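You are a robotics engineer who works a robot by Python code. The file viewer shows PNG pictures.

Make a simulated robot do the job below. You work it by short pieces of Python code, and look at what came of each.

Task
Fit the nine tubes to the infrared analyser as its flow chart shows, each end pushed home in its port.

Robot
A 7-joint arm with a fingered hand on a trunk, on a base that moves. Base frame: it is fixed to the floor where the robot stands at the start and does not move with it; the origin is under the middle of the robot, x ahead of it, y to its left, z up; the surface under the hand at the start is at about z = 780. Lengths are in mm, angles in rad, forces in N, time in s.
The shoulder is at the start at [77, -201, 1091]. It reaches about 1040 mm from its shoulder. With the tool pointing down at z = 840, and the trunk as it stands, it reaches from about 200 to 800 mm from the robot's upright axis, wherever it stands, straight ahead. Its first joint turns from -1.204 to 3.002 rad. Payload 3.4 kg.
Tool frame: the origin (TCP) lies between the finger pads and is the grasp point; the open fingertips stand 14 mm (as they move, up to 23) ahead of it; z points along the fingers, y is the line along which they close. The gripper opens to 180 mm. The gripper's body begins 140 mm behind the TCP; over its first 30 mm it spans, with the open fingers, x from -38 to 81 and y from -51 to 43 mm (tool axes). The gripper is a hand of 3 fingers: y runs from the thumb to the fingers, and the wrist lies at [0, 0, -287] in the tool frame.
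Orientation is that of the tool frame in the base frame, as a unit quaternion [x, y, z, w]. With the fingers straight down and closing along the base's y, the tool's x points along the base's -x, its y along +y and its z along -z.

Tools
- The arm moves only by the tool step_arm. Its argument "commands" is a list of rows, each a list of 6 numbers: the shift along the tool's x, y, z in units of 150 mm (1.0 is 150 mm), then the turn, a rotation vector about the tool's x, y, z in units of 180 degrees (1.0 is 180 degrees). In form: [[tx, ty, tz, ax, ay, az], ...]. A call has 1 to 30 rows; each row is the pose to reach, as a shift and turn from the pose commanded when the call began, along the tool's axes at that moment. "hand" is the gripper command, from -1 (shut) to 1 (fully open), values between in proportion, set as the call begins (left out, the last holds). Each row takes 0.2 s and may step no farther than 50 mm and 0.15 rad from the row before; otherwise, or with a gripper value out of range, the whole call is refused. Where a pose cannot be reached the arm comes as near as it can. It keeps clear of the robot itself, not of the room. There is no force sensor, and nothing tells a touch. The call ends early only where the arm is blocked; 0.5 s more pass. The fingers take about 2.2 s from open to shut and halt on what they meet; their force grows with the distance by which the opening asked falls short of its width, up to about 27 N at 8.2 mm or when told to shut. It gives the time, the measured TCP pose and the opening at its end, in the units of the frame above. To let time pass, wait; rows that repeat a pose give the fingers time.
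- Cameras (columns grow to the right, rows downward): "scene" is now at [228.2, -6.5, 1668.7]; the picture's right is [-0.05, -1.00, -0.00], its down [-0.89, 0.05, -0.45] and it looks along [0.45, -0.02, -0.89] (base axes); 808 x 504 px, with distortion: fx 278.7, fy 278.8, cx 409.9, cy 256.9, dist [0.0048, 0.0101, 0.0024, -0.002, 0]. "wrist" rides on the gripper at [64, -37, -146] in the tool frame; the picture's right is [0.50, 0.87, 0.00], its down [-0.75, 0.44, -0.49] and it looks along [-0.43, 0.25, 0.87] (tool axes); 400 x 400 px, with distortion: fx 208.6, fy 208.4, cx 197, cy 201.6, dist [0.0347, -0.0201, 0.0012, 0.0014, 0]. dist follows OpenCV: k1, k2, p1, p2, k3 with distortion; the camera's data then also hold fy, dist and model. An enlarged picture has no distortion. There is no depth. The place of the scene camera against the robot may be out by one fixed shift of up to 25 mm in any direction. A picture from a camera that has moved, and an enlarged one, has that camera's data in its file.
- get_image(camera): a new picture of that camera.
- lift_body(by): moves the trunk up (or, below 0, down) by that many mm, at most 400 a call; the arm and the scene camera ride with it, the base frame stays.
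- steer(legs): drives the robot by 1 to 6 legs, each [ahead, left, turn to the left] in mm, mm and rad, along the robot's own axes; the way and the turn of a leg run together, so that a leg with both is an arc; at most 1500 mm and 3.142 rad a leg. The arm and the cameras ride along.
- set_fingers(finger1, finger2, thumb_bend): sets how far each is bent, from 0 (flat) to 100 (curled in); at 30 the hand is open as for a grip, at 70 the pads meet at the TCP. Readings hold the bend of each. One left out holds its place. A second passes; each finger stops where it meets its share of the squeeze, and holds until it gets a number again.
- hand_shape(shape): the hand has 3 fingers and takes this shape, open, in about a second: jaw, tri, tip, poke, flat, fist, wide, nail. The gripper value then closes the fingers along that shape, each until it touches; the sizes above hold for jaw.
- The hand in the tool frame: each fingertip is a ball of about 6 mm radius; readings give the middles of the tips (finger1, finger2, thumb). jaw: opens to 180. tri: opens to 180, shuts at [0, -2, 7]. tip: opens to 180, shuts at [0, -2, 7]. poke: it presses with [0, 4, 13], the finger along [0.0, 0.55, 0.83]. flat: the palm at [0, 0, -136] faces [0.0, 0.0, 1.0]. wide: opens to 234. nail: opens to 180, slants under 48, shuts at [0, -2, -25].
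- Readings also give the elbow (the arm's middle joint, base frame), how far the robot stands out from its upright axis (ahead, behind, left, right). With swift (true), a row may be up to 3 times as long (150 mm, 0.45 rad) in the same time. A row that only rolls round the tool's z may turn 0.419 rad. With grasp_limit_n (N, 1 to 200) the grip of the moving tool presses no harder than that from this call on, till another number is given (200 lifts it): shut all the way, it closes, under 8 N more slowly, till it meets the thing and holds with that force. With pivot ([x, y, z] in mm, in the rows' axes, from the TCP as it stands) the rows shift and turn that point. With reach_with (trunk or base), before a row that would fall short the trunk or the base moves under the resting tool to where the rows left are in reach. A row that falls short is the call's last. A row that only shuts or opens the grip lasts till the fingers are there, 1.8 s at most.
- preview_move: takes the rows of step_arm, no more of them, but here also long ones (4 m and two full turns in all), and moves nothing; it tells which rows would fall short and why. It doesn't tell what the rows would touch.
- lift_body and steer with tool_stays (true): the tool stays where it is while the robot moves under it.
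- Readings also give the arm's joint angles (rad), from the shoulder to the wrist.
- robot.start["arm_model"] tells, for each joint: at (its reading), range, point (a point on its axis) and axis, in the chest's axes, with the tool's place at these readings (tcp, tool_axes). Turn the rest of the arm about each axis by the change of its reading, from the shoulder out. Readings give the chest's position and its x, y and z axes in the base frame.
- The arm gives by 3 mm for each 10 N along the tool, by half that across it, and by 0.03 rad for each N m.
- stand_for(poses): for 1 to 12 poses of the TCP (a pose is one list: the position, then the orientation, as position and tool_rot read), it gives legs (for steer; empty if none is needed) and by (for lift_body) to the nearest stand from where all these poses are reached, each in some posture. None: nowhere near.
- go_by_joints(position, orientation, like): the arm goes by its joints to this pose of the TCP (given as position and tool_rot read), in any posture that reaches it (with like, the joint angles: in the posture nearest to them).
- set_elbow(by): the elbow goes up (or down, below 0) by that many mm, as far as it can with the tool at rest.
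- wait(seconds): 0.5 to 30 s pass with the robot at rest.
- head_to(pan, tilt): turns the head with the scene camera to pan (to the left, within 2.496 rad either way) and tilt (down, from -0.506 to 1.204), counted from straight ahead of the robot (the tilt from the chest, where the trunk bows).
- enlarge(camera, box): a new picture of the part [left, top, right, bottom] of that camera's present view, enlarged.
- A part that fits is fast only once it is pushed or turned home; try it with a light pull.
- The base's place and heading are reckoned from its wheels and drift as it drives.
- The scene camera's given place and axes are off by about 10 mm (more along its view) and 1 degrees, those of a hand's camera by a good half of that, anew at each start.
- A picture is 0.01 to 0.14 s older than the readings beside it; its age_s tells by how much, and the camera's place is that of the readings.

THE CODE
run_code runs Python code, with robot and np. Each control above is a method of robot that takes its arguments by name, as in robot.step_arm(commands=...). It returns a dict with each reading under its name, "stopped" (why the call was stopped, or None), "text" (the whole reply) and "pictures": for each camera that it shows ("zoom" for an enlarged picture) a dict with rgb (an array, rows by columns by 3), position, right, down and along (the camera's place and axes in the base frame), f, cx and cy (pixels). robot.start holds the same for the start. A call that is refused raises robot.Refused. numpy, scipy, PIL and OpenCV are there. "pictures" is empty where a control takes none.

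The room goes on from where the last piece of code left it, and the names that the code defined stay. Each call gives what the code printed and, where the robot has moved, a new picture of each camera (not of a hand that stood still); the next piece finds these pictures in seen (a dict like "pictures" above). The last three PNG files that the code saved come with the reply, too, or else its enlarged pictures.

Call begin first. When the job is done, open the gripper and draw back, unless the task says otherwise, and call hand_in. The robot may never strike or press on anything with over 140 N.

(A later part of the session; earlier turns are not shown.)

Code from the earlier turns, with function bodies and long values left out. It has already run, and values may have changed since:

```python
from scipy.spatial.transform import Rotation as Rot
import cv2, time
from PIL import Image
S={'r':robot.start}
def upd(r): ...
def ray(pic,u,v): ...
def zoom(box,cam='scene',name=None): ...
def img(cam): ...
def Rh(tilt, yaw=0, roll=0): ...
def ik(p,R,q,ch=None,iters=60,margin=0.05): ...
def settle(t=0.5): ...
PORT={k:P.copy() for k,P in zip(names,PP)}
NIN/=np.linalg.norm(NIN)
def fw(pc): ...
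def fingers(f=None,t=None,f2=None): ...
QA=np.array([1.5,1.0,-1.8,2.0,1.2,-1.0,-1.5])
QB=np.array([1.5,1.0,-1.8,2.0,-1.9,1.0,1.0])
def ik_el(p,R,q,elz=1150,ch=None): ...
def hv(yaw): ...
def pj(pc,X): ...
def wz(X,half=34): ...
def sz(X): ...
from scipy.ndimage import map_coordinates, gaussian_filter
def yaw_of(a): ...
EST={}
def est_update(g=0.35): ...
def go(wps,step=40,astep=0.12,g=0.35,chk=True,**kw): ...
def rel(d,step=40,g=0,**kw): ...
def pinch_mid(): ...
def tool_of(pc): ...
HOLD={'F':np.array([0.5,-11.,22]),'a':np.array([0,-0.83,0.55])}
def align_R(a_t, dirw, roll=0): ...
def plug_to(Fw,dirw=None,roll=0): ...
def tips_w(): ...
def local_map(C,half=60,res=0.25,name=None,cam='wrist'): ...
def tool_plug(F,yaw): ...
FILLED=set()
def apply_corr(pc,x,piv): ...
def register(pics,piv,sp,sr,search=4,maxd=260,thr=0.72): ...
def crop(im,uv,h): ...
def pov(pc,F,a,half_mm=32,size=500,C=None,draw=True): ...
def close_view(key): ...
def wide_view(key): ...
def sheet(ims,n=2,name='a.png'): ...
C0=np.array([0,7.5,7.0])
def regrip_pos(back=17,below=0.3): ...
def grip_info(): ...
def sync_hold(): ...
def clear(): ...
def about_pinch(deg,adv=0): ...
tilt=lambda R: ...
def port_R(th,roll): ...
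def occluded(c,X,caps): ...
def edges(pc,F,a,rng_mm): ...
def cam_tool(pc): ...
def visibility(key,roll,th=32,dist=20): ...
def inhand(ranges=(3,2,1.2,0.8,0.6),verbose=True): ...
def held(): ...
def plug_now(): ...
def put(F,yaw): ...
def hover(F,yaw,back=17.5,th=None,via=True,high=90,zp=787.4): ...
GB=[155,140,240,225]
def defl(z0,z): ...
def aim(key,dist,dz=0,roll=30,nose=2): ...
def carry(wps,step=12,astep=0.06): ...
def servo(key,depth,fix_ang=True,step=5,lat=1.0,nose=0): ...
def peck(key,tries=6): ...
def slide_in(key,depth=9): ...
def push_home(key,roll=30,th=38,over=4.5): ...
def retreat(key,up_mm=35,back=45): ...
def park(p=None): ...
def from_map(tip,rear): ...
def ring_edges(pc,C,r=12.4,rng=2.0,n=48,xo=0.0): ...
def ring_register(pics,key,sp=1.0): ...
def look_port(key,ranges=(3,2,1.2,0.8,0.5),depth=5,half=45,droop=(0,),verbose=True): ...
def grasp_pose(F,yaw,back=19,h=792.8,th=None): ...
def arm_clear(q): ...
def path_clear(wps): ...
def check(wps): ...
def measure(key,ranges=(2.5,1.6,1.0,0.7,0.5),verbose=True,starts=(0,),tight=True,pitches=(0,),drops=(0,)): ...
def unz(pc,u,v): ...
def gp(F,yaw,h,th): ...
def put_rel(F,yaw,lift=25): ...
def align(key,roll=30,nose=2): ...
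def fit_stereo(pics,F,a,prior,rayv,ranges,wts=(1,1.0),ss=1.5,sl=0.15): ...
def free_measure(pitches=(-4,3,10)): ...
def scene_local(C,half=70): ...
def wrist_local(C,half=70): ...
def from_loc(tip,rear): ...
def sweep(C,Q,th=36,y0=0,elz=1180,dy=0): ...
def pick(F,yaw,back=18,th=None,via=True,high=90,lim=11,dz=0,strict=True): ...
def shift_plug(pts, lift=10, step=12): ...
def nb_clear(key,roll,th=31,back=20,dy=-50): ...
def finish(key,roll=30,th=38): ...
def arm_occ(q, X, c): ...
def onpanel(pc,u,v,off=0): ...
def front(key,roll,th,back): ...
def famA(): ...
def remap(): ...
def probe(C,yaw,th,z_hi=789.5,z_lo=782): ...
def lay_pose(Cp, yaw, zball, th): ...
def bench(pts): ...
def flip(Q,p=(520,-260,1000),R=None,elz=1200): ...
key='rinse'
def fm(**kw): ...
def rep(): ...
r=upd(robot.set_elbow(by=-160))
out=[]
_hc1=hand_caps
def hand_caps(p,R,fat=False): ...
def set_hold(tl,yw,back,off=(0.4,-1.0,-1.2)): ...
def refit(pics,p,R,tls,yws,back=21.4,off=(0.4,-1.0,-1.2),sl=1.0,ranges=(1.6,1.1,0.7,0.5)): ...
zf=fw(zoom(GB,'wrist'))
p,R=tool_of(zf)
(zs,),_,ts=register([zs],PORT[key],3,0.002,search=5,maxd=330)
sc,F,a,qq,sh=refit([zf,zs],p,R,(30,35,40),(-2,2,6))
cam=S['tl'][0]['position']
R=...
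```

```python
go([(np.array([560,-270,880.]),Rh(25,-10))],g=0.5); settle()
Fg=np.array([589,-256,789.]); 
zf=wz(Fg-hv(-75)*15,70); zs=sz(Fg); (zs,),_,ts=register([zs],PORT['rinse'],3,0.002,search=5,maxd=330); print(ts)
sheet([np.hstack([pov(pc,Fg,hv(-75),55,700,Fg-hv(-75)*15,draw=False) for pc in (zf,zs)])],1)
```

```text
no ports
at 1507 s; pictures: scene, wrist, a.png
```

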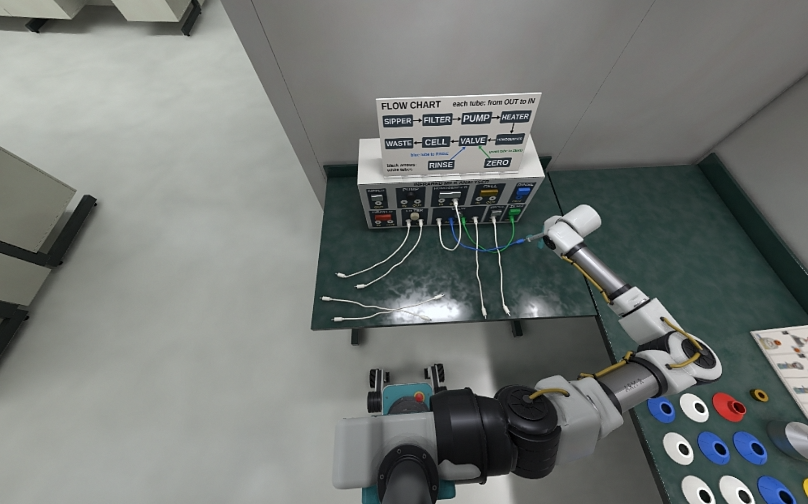

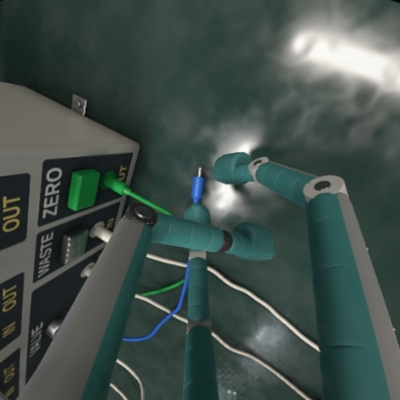

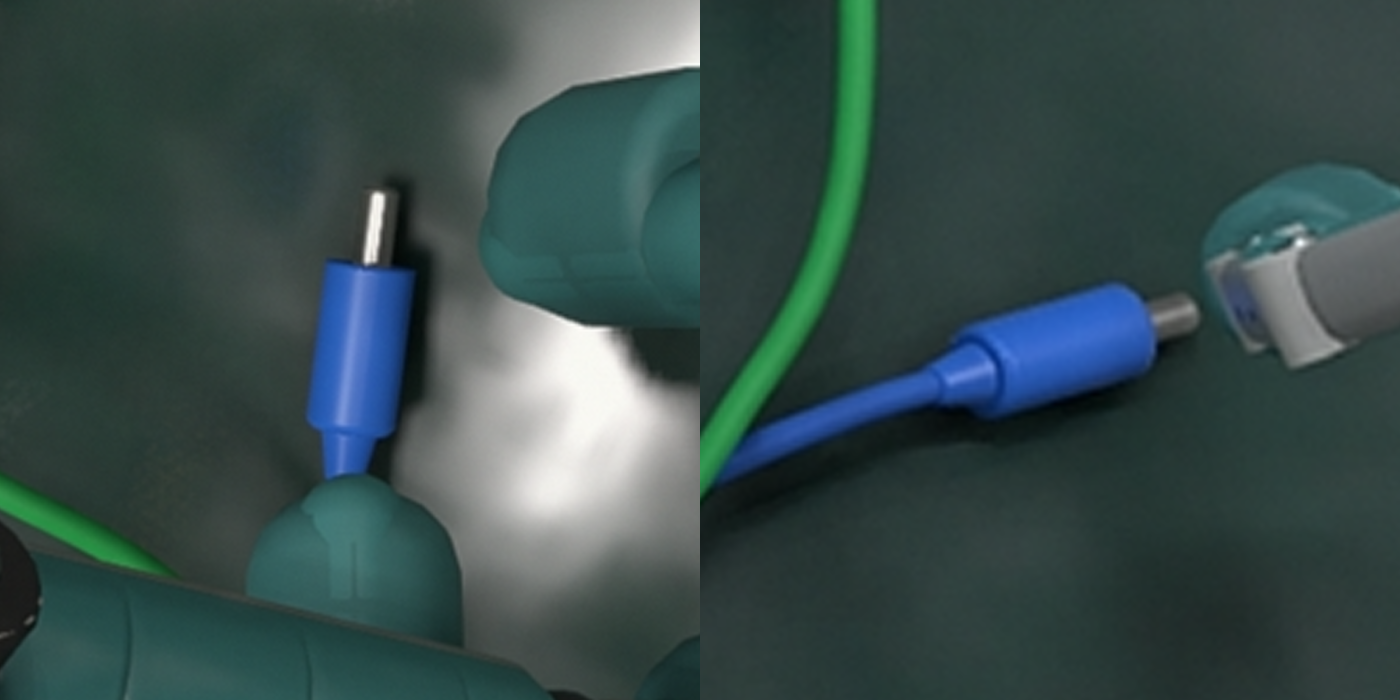

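```python
def cmask(rgb,col):
    r,g,b=[rgb[...,i].astype(float) for i in range(3)]
    if col=='blue': return (b>r+45)&(b>g+30)
    if col=='green': return (g>r+35)&(g>b+22)
def curve3d(col,zs,wv,box):
    m=cmask(zs['rgb'],col).astype(np.uint8); dt=cv2.distanceTransform(m,cv2.DIST_L2,3); ridge=(dt>1.5)&(dt>=cv2.dilate(dt,np.ones((5,5)))-0.01)
    pts=[]; D=[cv2.distanceTransform(cmask(w['rgb'],col).astype(np.uint8),cv2.DIST_L2,3) for w in wv]; last=[]
    for v,u in np.argwhere(ridge):
        if any(abs(u-a)+abs(v-b)<28 for a,b in last): continue
        last.append((u,v)); o,d=ray(zs,u,v); zz=np.arange(782,845,0.5); P=o+d*((zz-o[2])/d[2])[:,None]; sc=0
        for w,Dw in zip(wv,D):
            uv=pj(w,P); sc=sc+map_coordinates(Dw,[uv[:,1],uv[:,0]],order=1)
        k=sc.argmax()
        if sc[k]>0.8 and box(P[k]): pts.append(P[k])
    return np.array(sorted(pts,key=lambda p:-p[1]))
go([(np.array([470,-290,930.]),Rh(30,10))],g=0.5); settle()
wv=[fw(zoom([20,150,280,400],'wrist'))]; Image.fromarray(wv[0]['rgb']).save('b.png')
zs=sz([590,-100,810]); zs['position']=zs['position']+[0.2,-2.05,-0.6]; Image.fromarray(zs['rgb']).save('a.png')
for col in ('blue','green'): print(col); print(np.round(curve3d(col,zs,wv,lambda p:p[0]<655)))
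```

```text
blue
[[ 642.   37.  831.]
 [ 624.   35.  829.]
 [ 608.   33.  826.]
 [ 592.   27.  825.]
 [ 575.   14.  822.]
 [ 565.    4.  819.]
 [ 559.   -9.  816.]
 [ 559. -129.  782.]
 [ 557. -141.  794.]
 [ 557. -156.  797.]
 [ 558. -171.  803.]
 [ 571. -201.  795.]
 [ 582. -223.  784.]
 [ 578. -243.  804.]]
green
[[ 648.  -14.  829.]
 [ 636.  -20.  821.]
 [ 625.  -26.  812.]
 [ 614.  -32.  805.]
 [ 593.  -47.  794.]
 [ 583.  -56.  792.]
 [ 575.  -67.  790.]
 [ 545. -141.  782.]
 [ 546. -153.  790.]
 [ 549. -164.  798.]
 [ 556. -177.  802.]
 [ 565. -185.  807.]
 [ 577. -195.  812.]
 [ 589. -203.  815.]
 [ 605. -208.  820.]]
at 1509 s; pictures: scene, wrist, b.png, a.png
```

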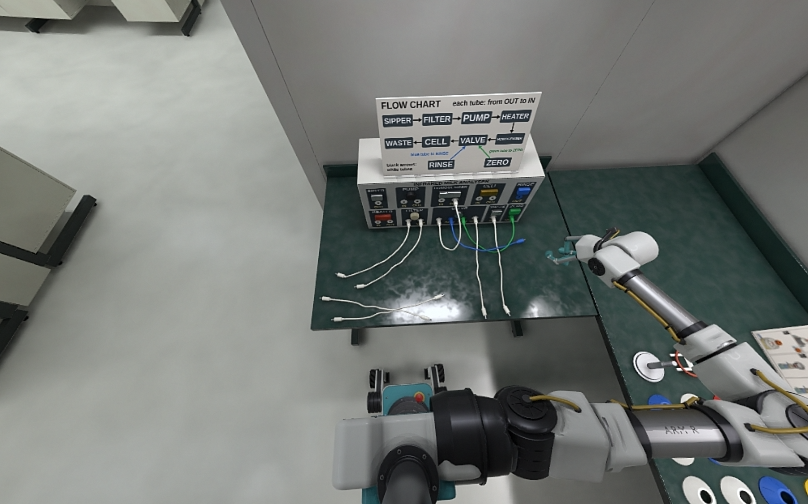

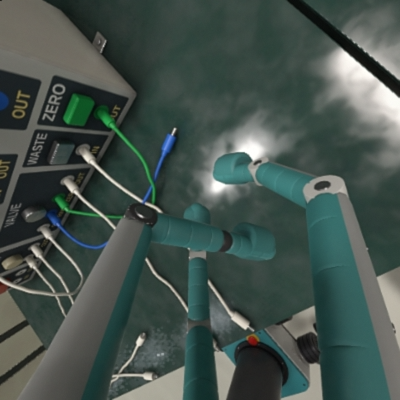

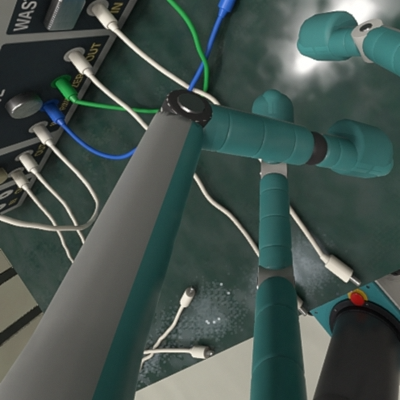

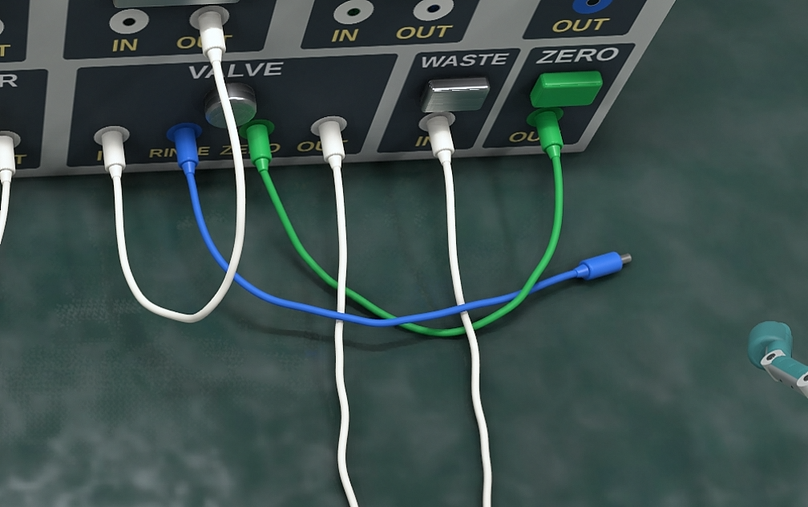

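```python
Cc=np.array([554,-20.])
go([(np.array([480,-150,950.]),Rh(10,-70)),lay_pose([520,-40],-108,900,-10),lay_pose(Cc,-108,860,-10)],g=0.5); fingers(61)
go([lay_pose(Cc,-108,828,-10)+(12,)],g=0.4); settle()
z1=fw(zoom([120,110,280,270],'wrist')); uv=pj(z1,np.array([[559,-9,816],[553,-25,813]])); print(uv)
zs=sz([555,-20,820]); sheet([np.hstack([z1['rgb'],cv2.resize(zs['rgb'],(638,400))])],1); print(S['r']['joint angles'])
```

```text
[[228.1  199.14]
 [186.   175.35]]
[0.969, 0.897, -0.942, 1.751, 1.292, -1.576, -0.557]
at 1517 s; pictures: scene, wrist, a.png
```

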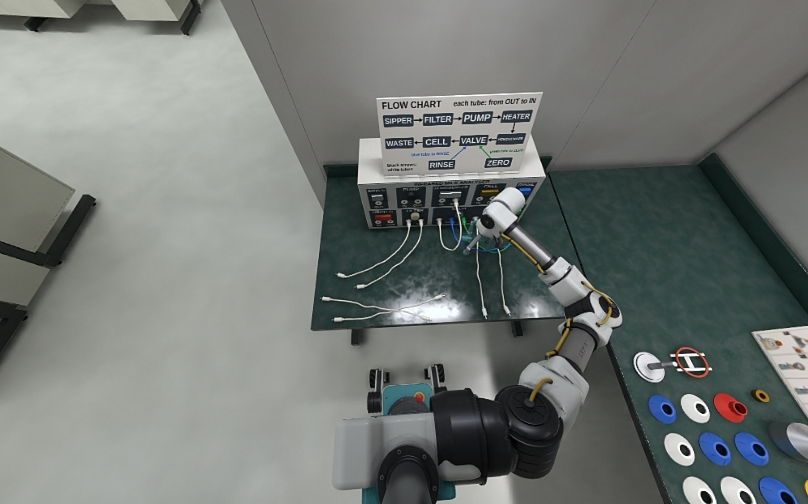

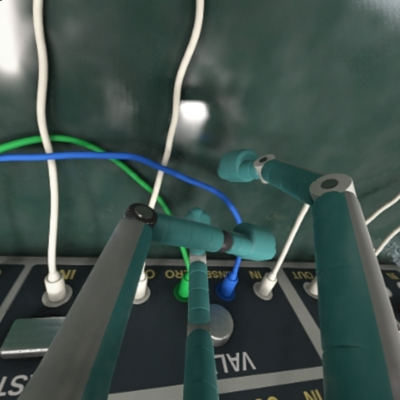

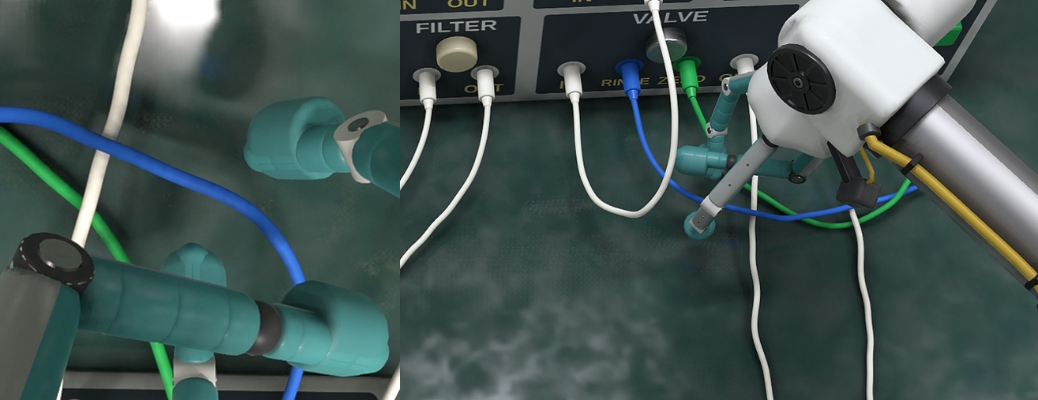

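```python
go([lay_pose(Cc,-108,799,-10)+(8,)],g=0,grasp_limit_n=6); fingers(70); settle(); print(S['r']['fingertips'])
go([lay_pose([548,-20],-108,822,-10)+(6,),lay_pose([500,-25],-112,835,-10)+(8,)],g=0.3); settle()
zs=sz([520,-100,820]); Image.fromarray(zs['rgb']).save('a.png')
```

```text
[[6.6, 2.6, 8.0], [-5.7, 3.9, 7.2], [0.0, 54.0, -38.2]]
at 1524 s; pictures: scene, wrist, a.png
```

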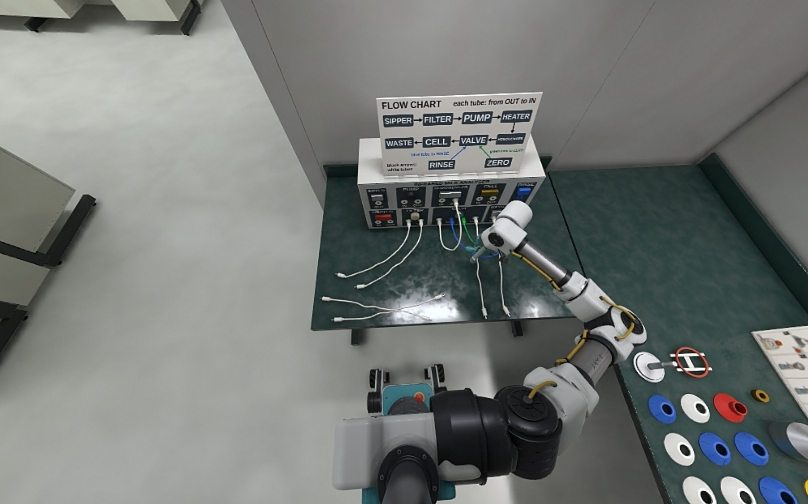

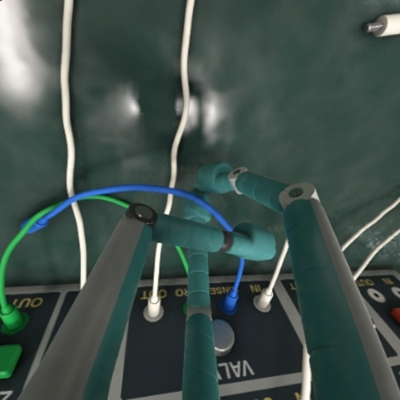

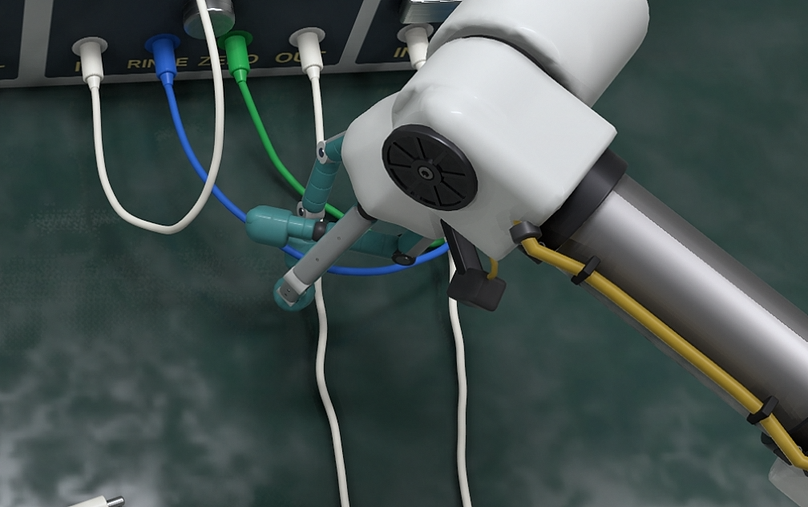

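```python
go([lay_pose([470,-20],-115,855,-10)+(8,)],g=0.3); settle(); w1=img('wrist')['rgb']
go([lay_pose([435,-20],-120,870,-10)+(8,)],g=0.3); settle(); w2=img('wrist')['rgb']
sheet([w1,w2],2)
```

```text
at 1528 s; pictures: scene, wrist, a.png
```

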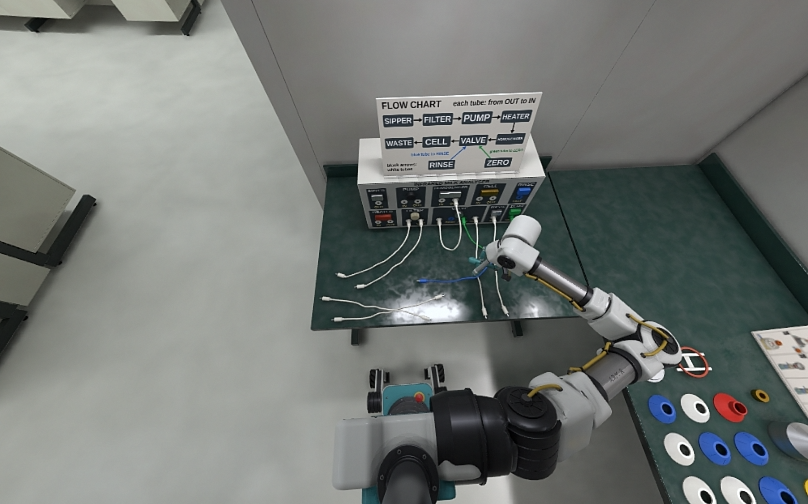

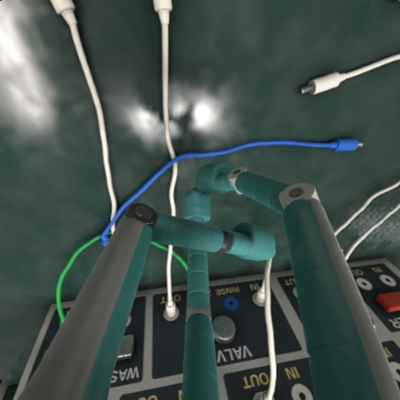

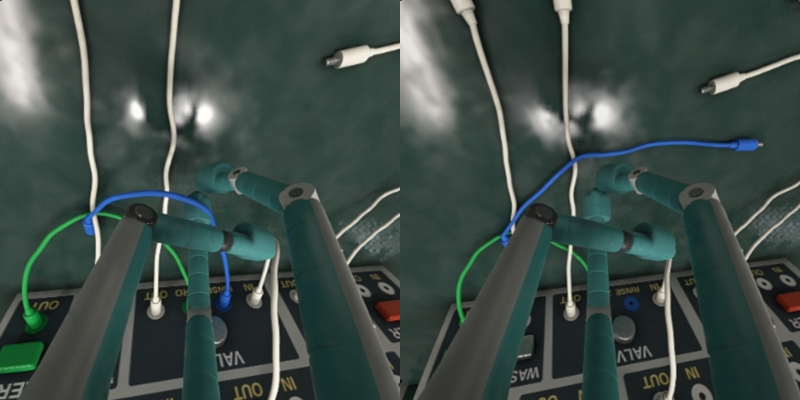

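```python
fingers(63); FILLED.discard('valve_rinse')
go([(EST['p']+[0,0,60],None),(np.array([460,-150,980.]),Rh(15,-60))],g=0.5)
im=remap(); Image.fromarray(sz([590,-100,810])['rgb']).save('b.png')
```

```text
at 1537 s; pictures: scene, wrist, a.png, b.png
```

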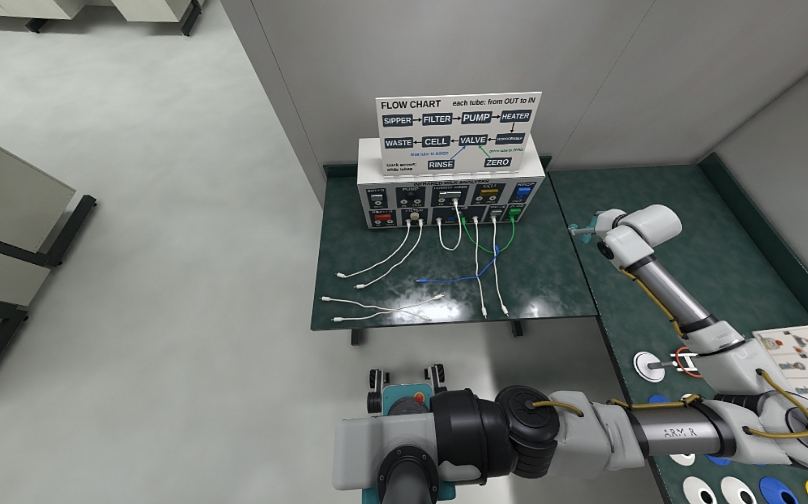

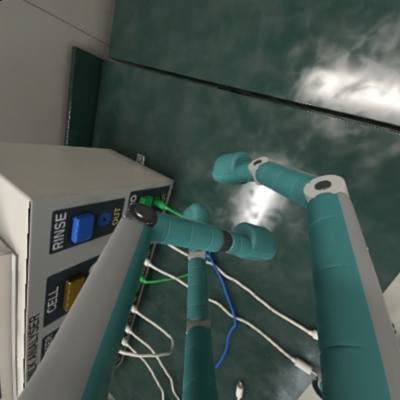

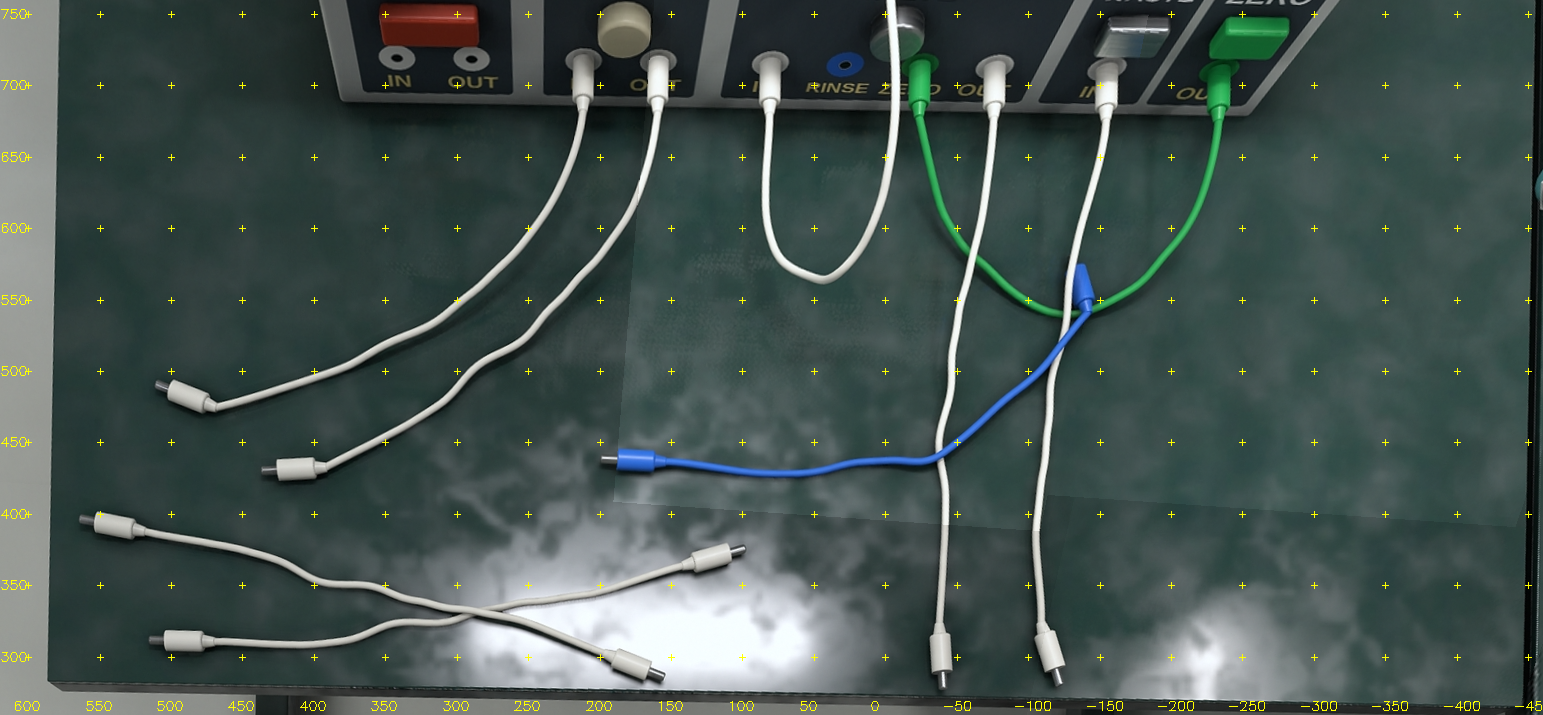

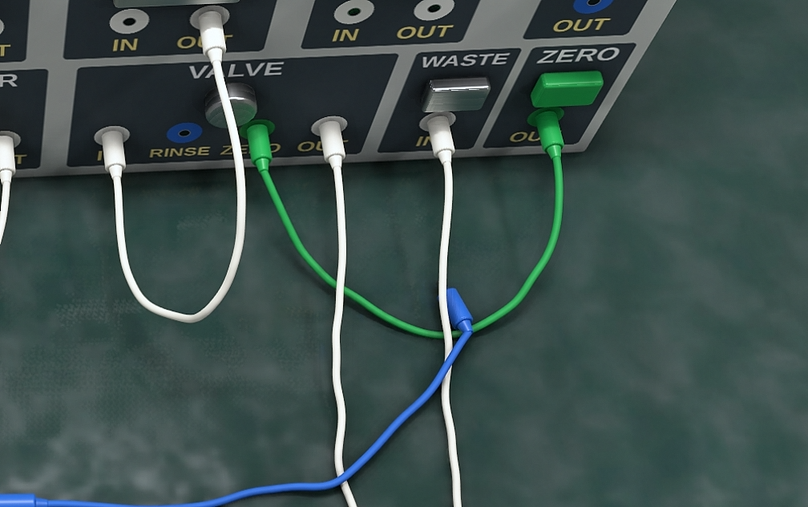

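```python
F,yaw=from_map((601,460),(655,461)); print(F,yaw)
go([(np.array([450,-150,980.]),Rh(32,-90)),(np.array([380,0,930.]),Rh(32,-170))],g=0.5)
go([(np.array([400,130,900.]),Rh(32,-240))],g=0.5)
ims=pick(F,yaw,back=16,th=34,lim=9,high=60,strict=False)
carry([plug_to([370,130,825],hv(115)),plug_to([290,20,835],hv(150))])
carry([plug_to([240,-110,840],hv(178)),plug_to([225,-205,840],hv(-168))])
Image.fromarray(sz([560,-130,800])['rgb']).save('a.png'); print(S['r']['joint angles'],S['r']['elbow'])
```

```text
[437.79 187.9  787.4 ] 88.9390883097358
plug [438.41 186.48 788.43] yaw 85.8 pitch 3.2 [(59, 60)] moved [ 0.62 -1.42  1.03]
at table: shift [ 0.69  0.29 -0.19] [(64, 64)] z meas/cmd 798.6/798.8 finger defl [-0.18 -0.04] [ 1.11 -2.7 ]
inhand F [ 1.96 -6.44 16.49] a [ 0.05 -0.87  0.49] tilt 29.2 back 15.3 off [-0.12 -0.73 -1.29] [(57, 57)] [[12.6, 6.6, 7.9], [-10.5, 5.8, 7.5]]
[1.733, 1.386, -2.143, 2.112, 1.588, -1.646, 0.459] [74.7, -309.3, 1258.8]
at 1567 s; pictures: scene, wrist, a.png
```

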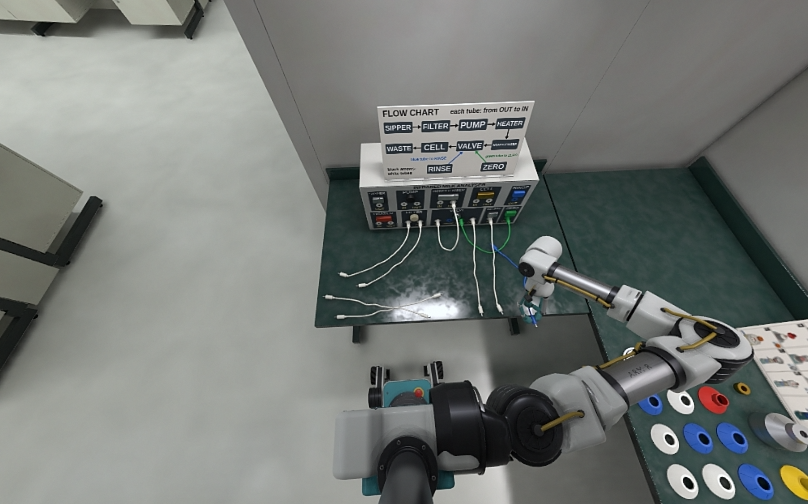

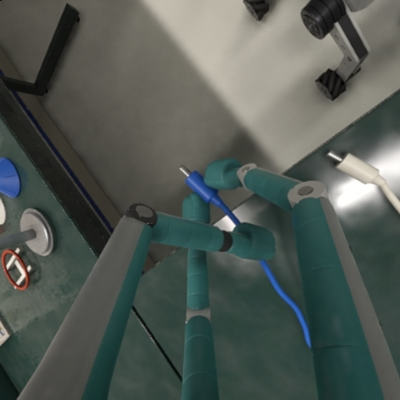

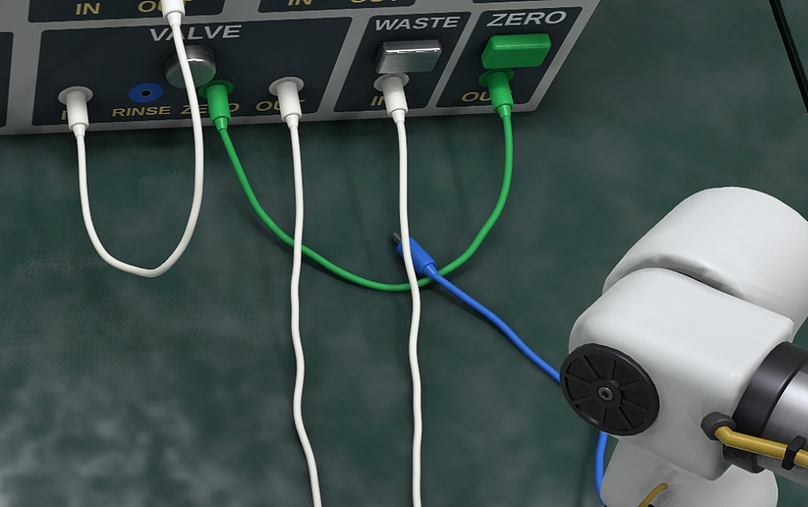

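```python
out=[]
for Fp in ([225,-240,900],[212,-262,915],[198,-280,925]):
    carry([plug_to(Fp,hv(-162))],step=8); z=sz([560,-130,800]); out.append(pov(z,np.array([560,-140,795.]),NIN,110,450,draw=False))
sheet(out,3)
```

```text
at 1574 s; pictures: scene, wrist, a.png
```

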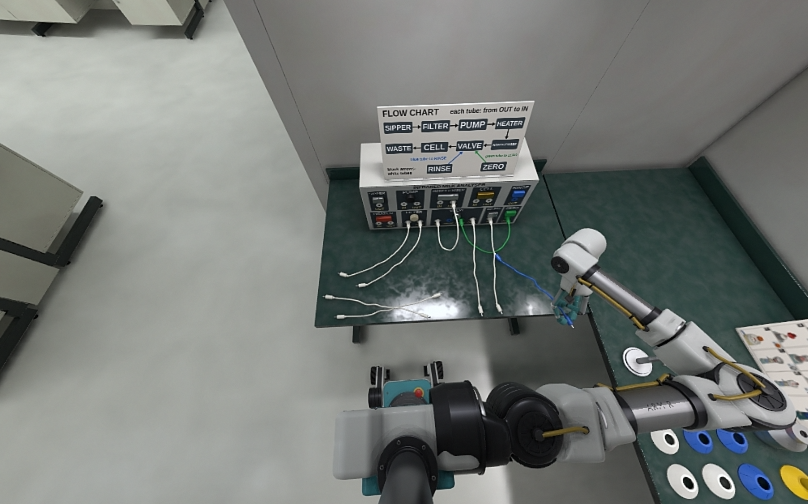

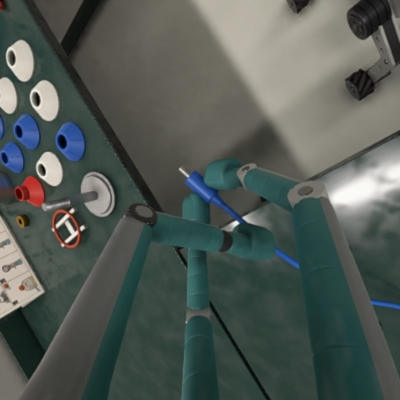

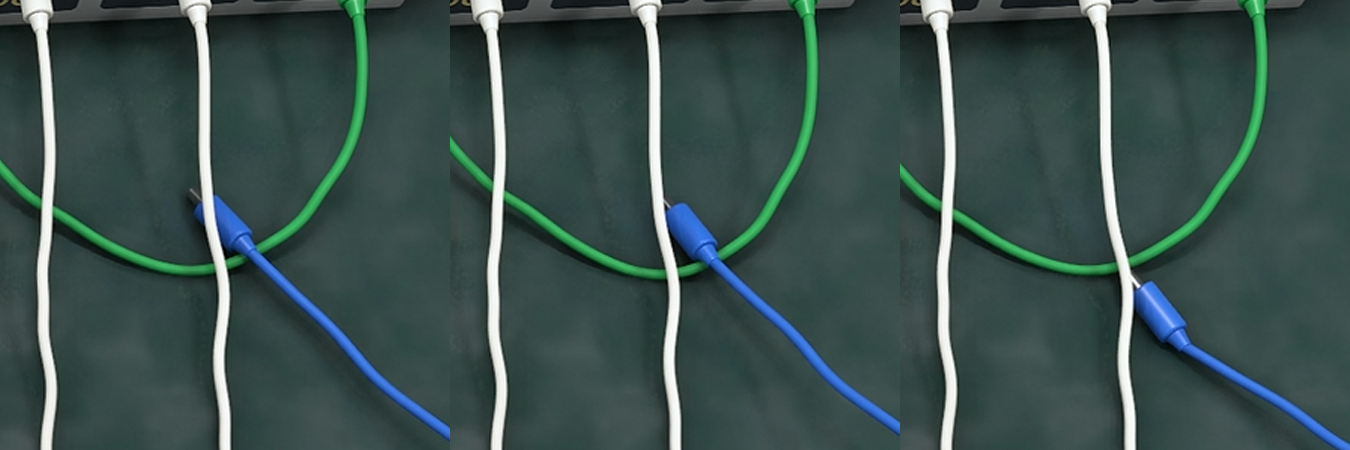

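```python
carry([plug_to([195,-370,860],hv(-148)),plug_to([215,-470,845],hv(-135))])
carry([plug_to([285,-440,830],hv(-125))])
S['dz']=0; Fw,aw=plug_now(); print(Fw,yaw_of(aw))
shift_plug([(305,-420,-122,12)])
go([(np.array([420,-350,950.]),Rh(32,-80))],g=0.5)
im=remap()
```

```text
[ 284.4  -439.53  830.15] -125.06232734938736
held True
at 1597 s; pictures: scene, wrist, a.png
```

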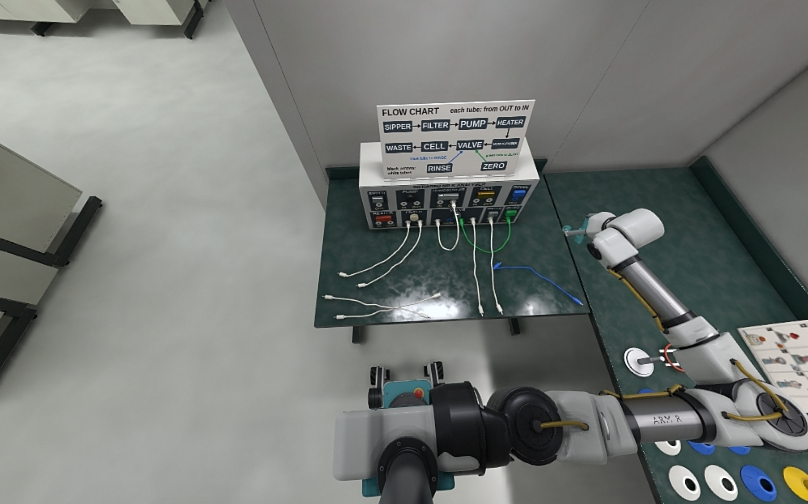

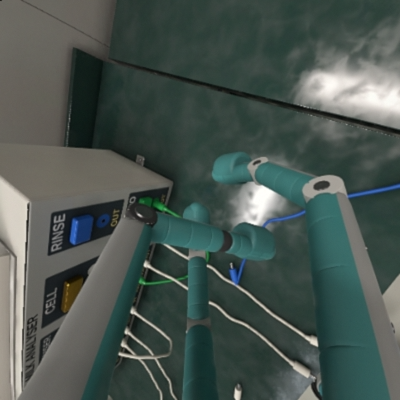

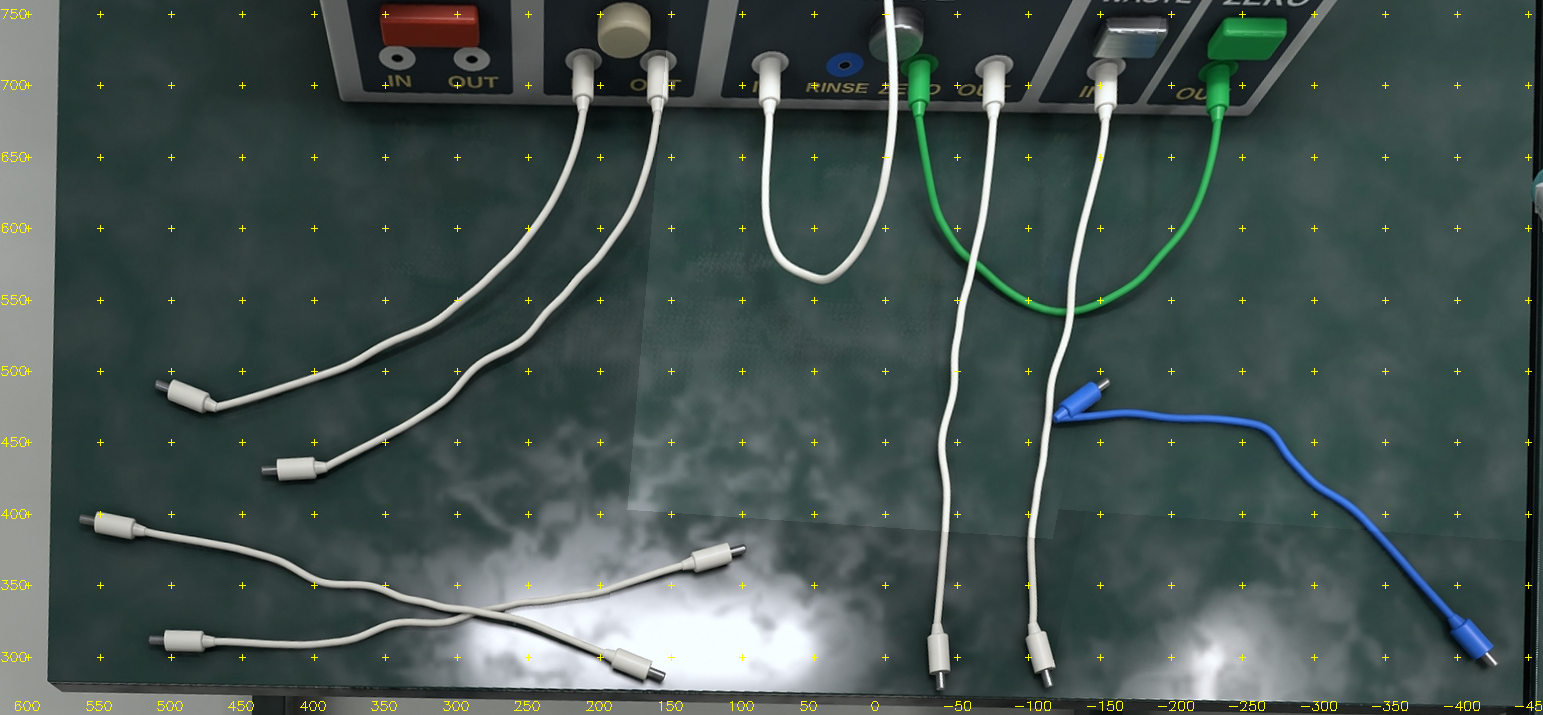

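```python
i0=scene_local([478,-140,787],50)
F,yaw=from_map((155,383),(206,403)); print(F,yaw)
flip(QB)
go([(np.array([500,100,1000.]),Rh(34,20)),(np.array([480,400,950.]),Rh(34,60))],g=0.5)
ims=pick(F,yaw,back=18,th=33,lim=11,high=60)
out=[i0[:400,:400]]
def look_tube():
    c=EST['p']+EST['R']@C0; w=fw(zoom([140,130,290,280],'wrist')); return [w['rgb'],pov(sz(c),c,NIN,60,400,draw=False)]
out+=look_tube()
rel([0,0,45],step=10); settle(2); out+=[ims[0]]+look_tube()
sheet(out,3)
```

```text
[487.64 500.63 787.4 ] 68.58703052512824
True [ 0.63  1.38 -0.43  1.71 -1.99  1.33  0.57]
t: 1604.0
position: [519.2, -259.9, 1000.6]
tool_rot: [-0.553, 0.792, -0.212, 0.149]
grip_width: 50.0
shape: fingers
bend: [63.0, 63.0, 100.0]
fingertips: [[19.0, 10.9, 6.8], [-19.0, 11.4, 7.8], [0.0,
[0.618, 1.395, -0.433, 1.724, -1.981, 1.312, 0.586] [43.7, -314.2, 1211.6]
low elbow [274.4, 16.6, 1010.9]
plug [489.47 497.84 789.7 ] yaw 67.4 pitch 2.6 [(55, 56)] moved [ 1.83 -2.79  2.3 ]
low elbow [270.8, 17.7, 1006.8]
low elbow [264.0, 17.6, 1007.1]
at table: shift [-0.51 -0.28  0.18] [(63, 63)] z meas/cmd 797.7/798.8 finger defl [1.95 3.92] [3.58 6.05]
low elbow [268.2, 17.2, 1009.8]
low elbow [267.9, 19.8, 1006.6]
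at table: shift [-0.51 -0.28  0.18] [(63, 63)] z meas/cmd 799.0/799.3 finger defl [-0.13  0.12] [-0.66 -0.33]
low elbow [270.6, 20.6, 1012.2]
inhand F [-1.43 -7.61 19.63] a [-0.04 -0.86  0.51] tilt 30.5 back 18.2 off [-0.52 -0.58 -1.02] [(53, 54)] [[9.7, 6.1, 9.9], [-12.2, 8.8, 8.9]]
at 1626 s; pictures: scene, wrist, a.png
```

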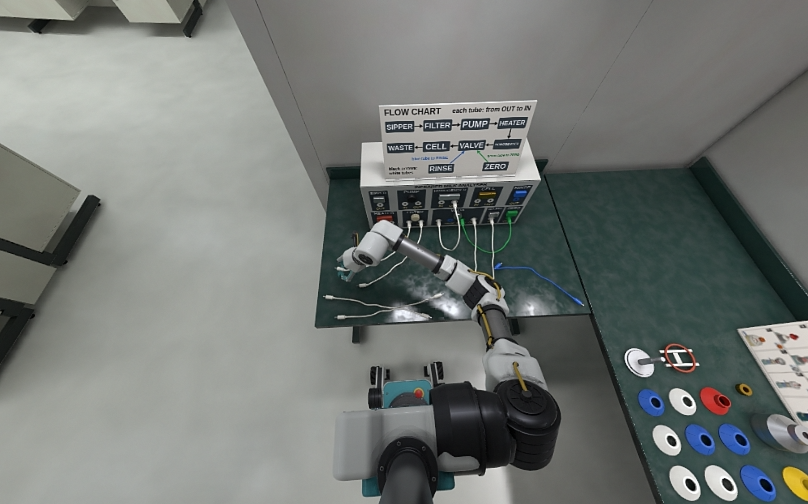

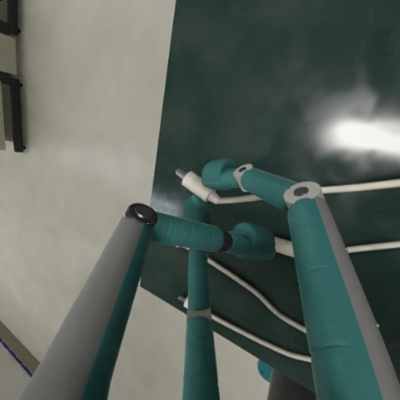

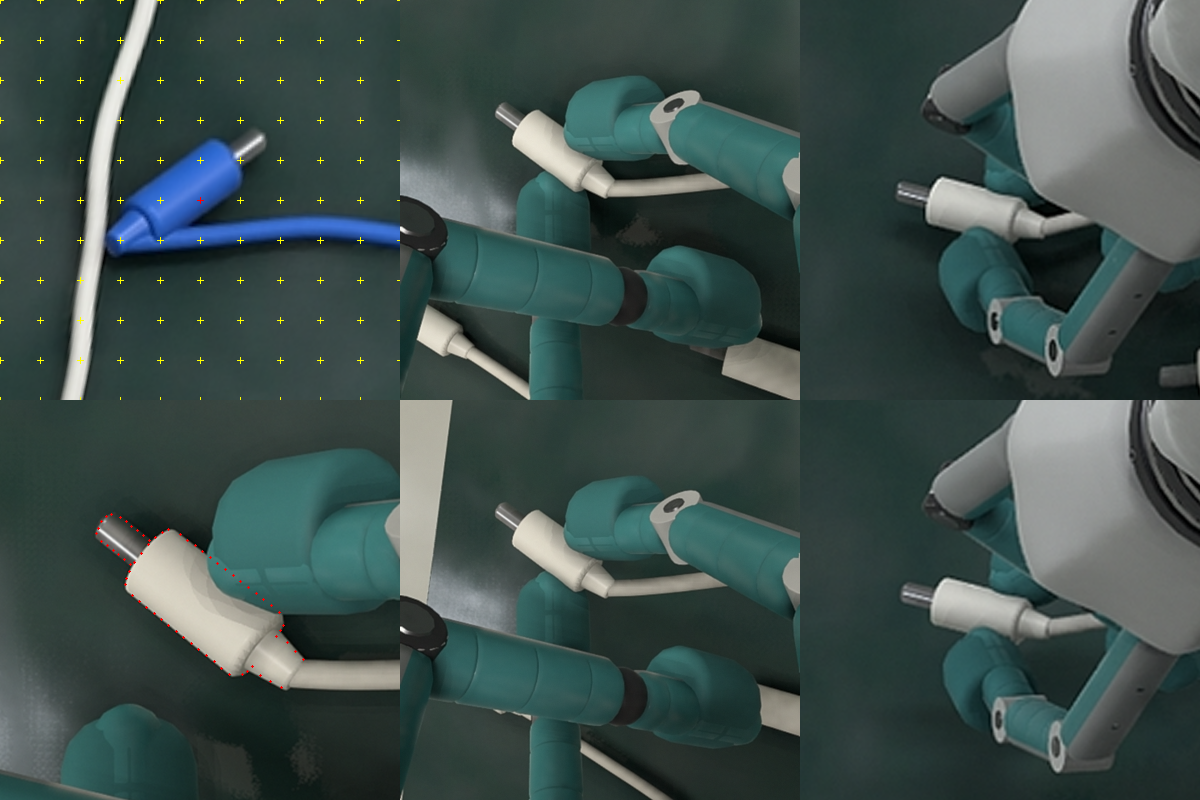

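```python
def about_relief(deg):
    Fw,aw=plug_now(); c=Fw-aw*34; dR=Rot.from_euler('z',deg,degrees=True).as_matrix(); return (c+dR@(EST['p']-c),dR@EST['R'])
out=[]
for dg in (-30,60):
    carry([about_relief(dg)]); settle(1); out+=look_tube(); print(S['r']['fingertips'][:2])
sheet(out,2)
```

```text
low elbow [274.7, 50.1, 1011.7]
[[9.7, 6.1, 9.9], [-12.2, 8.8, 8.9]]
[[9.7, 6.1, 9.9], [-12.2, 8.8, 8.9]]
at 1636 s; pictures: scene, wrist, a.png
```

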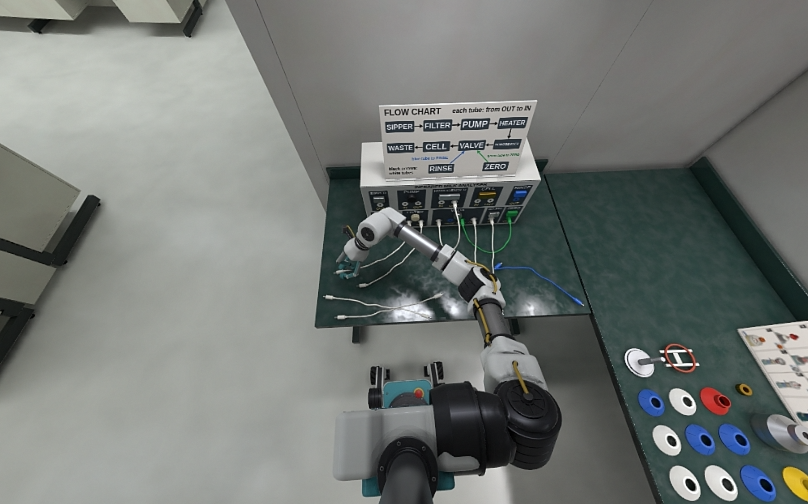

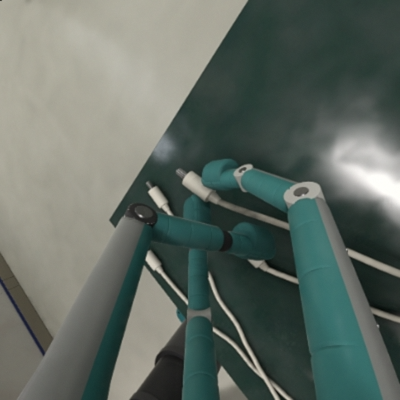

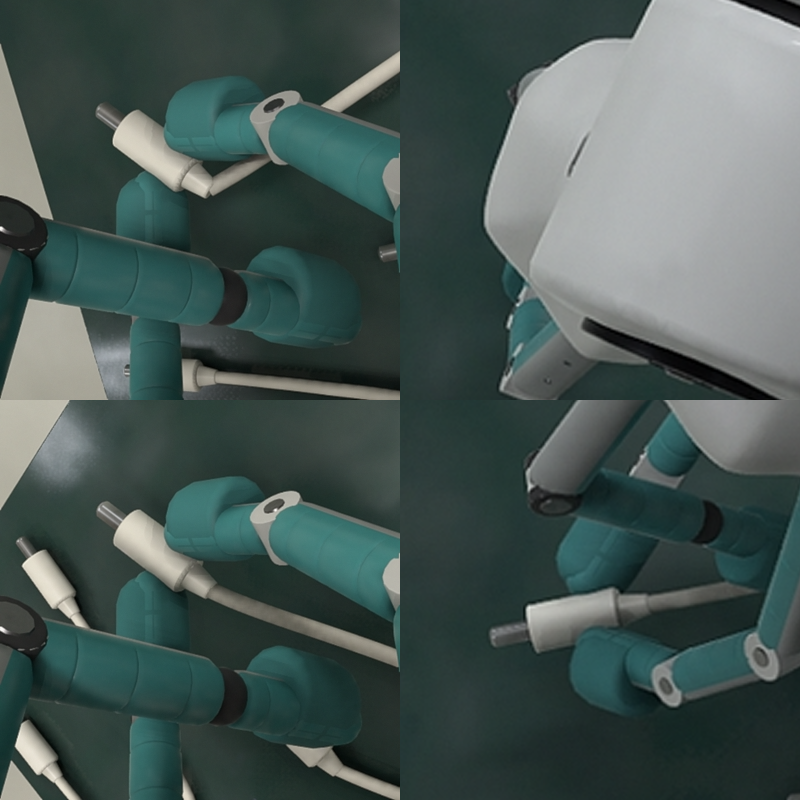

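```python
out=[]
for dg in (14,-50):
    carry([about_relief(dg)]); settle(1); out+=look_tube(); print(S['r']['fingertips'][:2])
sheet(out,2)
```

```text
[[9.7, 6.1, 9.9], [-12.2, 8.8, 8.9]]
[[10.0, 6.8, 9.0], [-12.2, 8.8, 8.9]]
at 1644 s; pictures: scene, wrist, a.png
```

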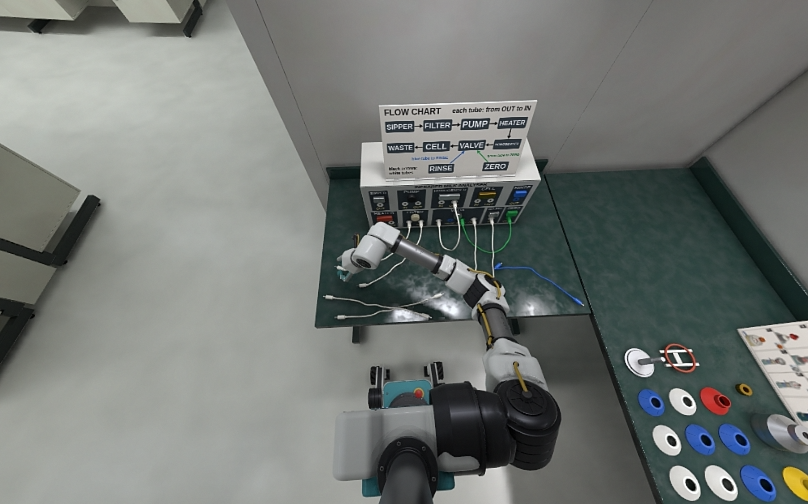

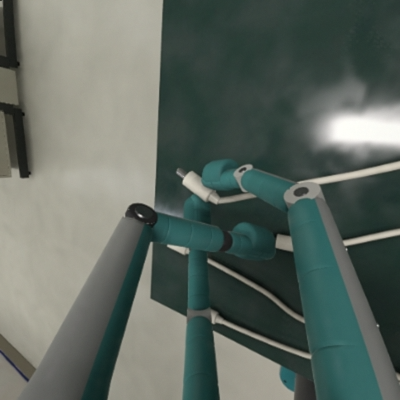

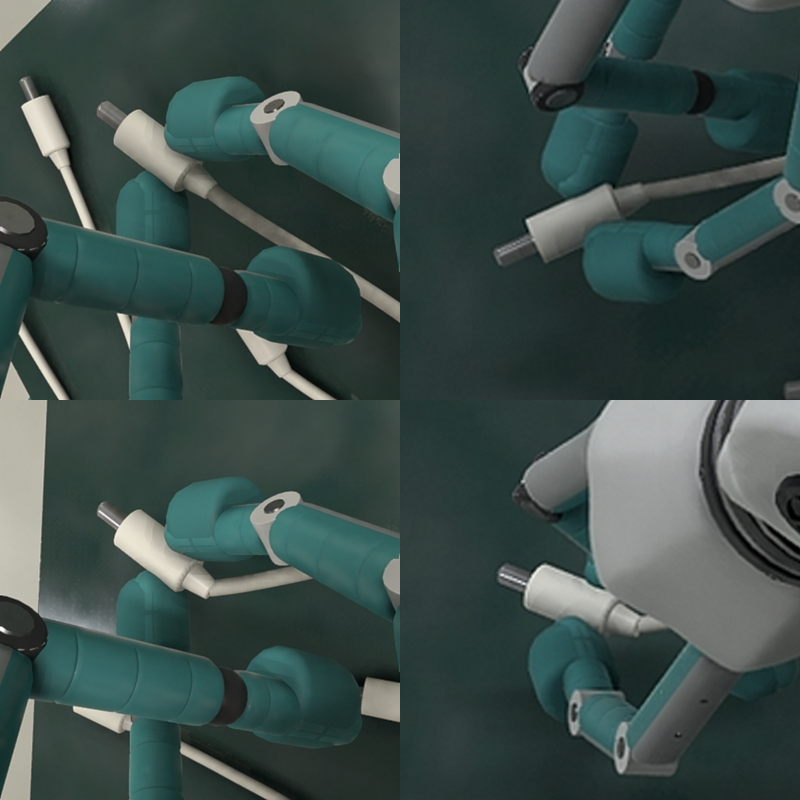

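```python
S['dz']=0
shift_plug([(492,500,85,25)])
go([(np.array([480,400,950.]),Rh(34,60)),(np.array([500,100,1000.]),Rh(34,20))],g=0.5)
im=remap()
cam=S['tl'][0]['position']; fingers(67)
for roll in (40,45,50,55):
    R=port_R(33,roll); q,ok=ik_el(PORT['valve_rinse']-NIN*22-R@C0,R,QB,1150); print(roll,visibility('valve_rinse',roll,33,12),nb_clear('valve_rinse',roll),ok,q,arm_clear(q),arm_occ(q,PORT['valve_rinse']-NIN*10,cam))
fingers(63)
```

```text
held True
40 30/35 -10.0 True [ 1.16  0.97 -1.66  1.27 -0.76  0.39 -0.18] (33, 102) [138, 211, 68, 137, 291]
45 29/32 -6.1 True [ 1.15  0.97 -1.71  1.27 -0.44  0.38 -0.43] (33, 89) [156, 217, 77, 142, 292]
50 28/32 -2.5 True [ 1.18  0.97 -1.83  1.29 -0.07  0.39 -0.72] (33, 76) [172, 218, 86, 146, 291]
55 26/34 1.2 True [ 1.2   0.95 -1.89  1.29  0.2   0.44 -0.91] (34, 62) [187, 221, 93, 149, 290]
at 1660 s; pictures: scene, wrist, a.png
```

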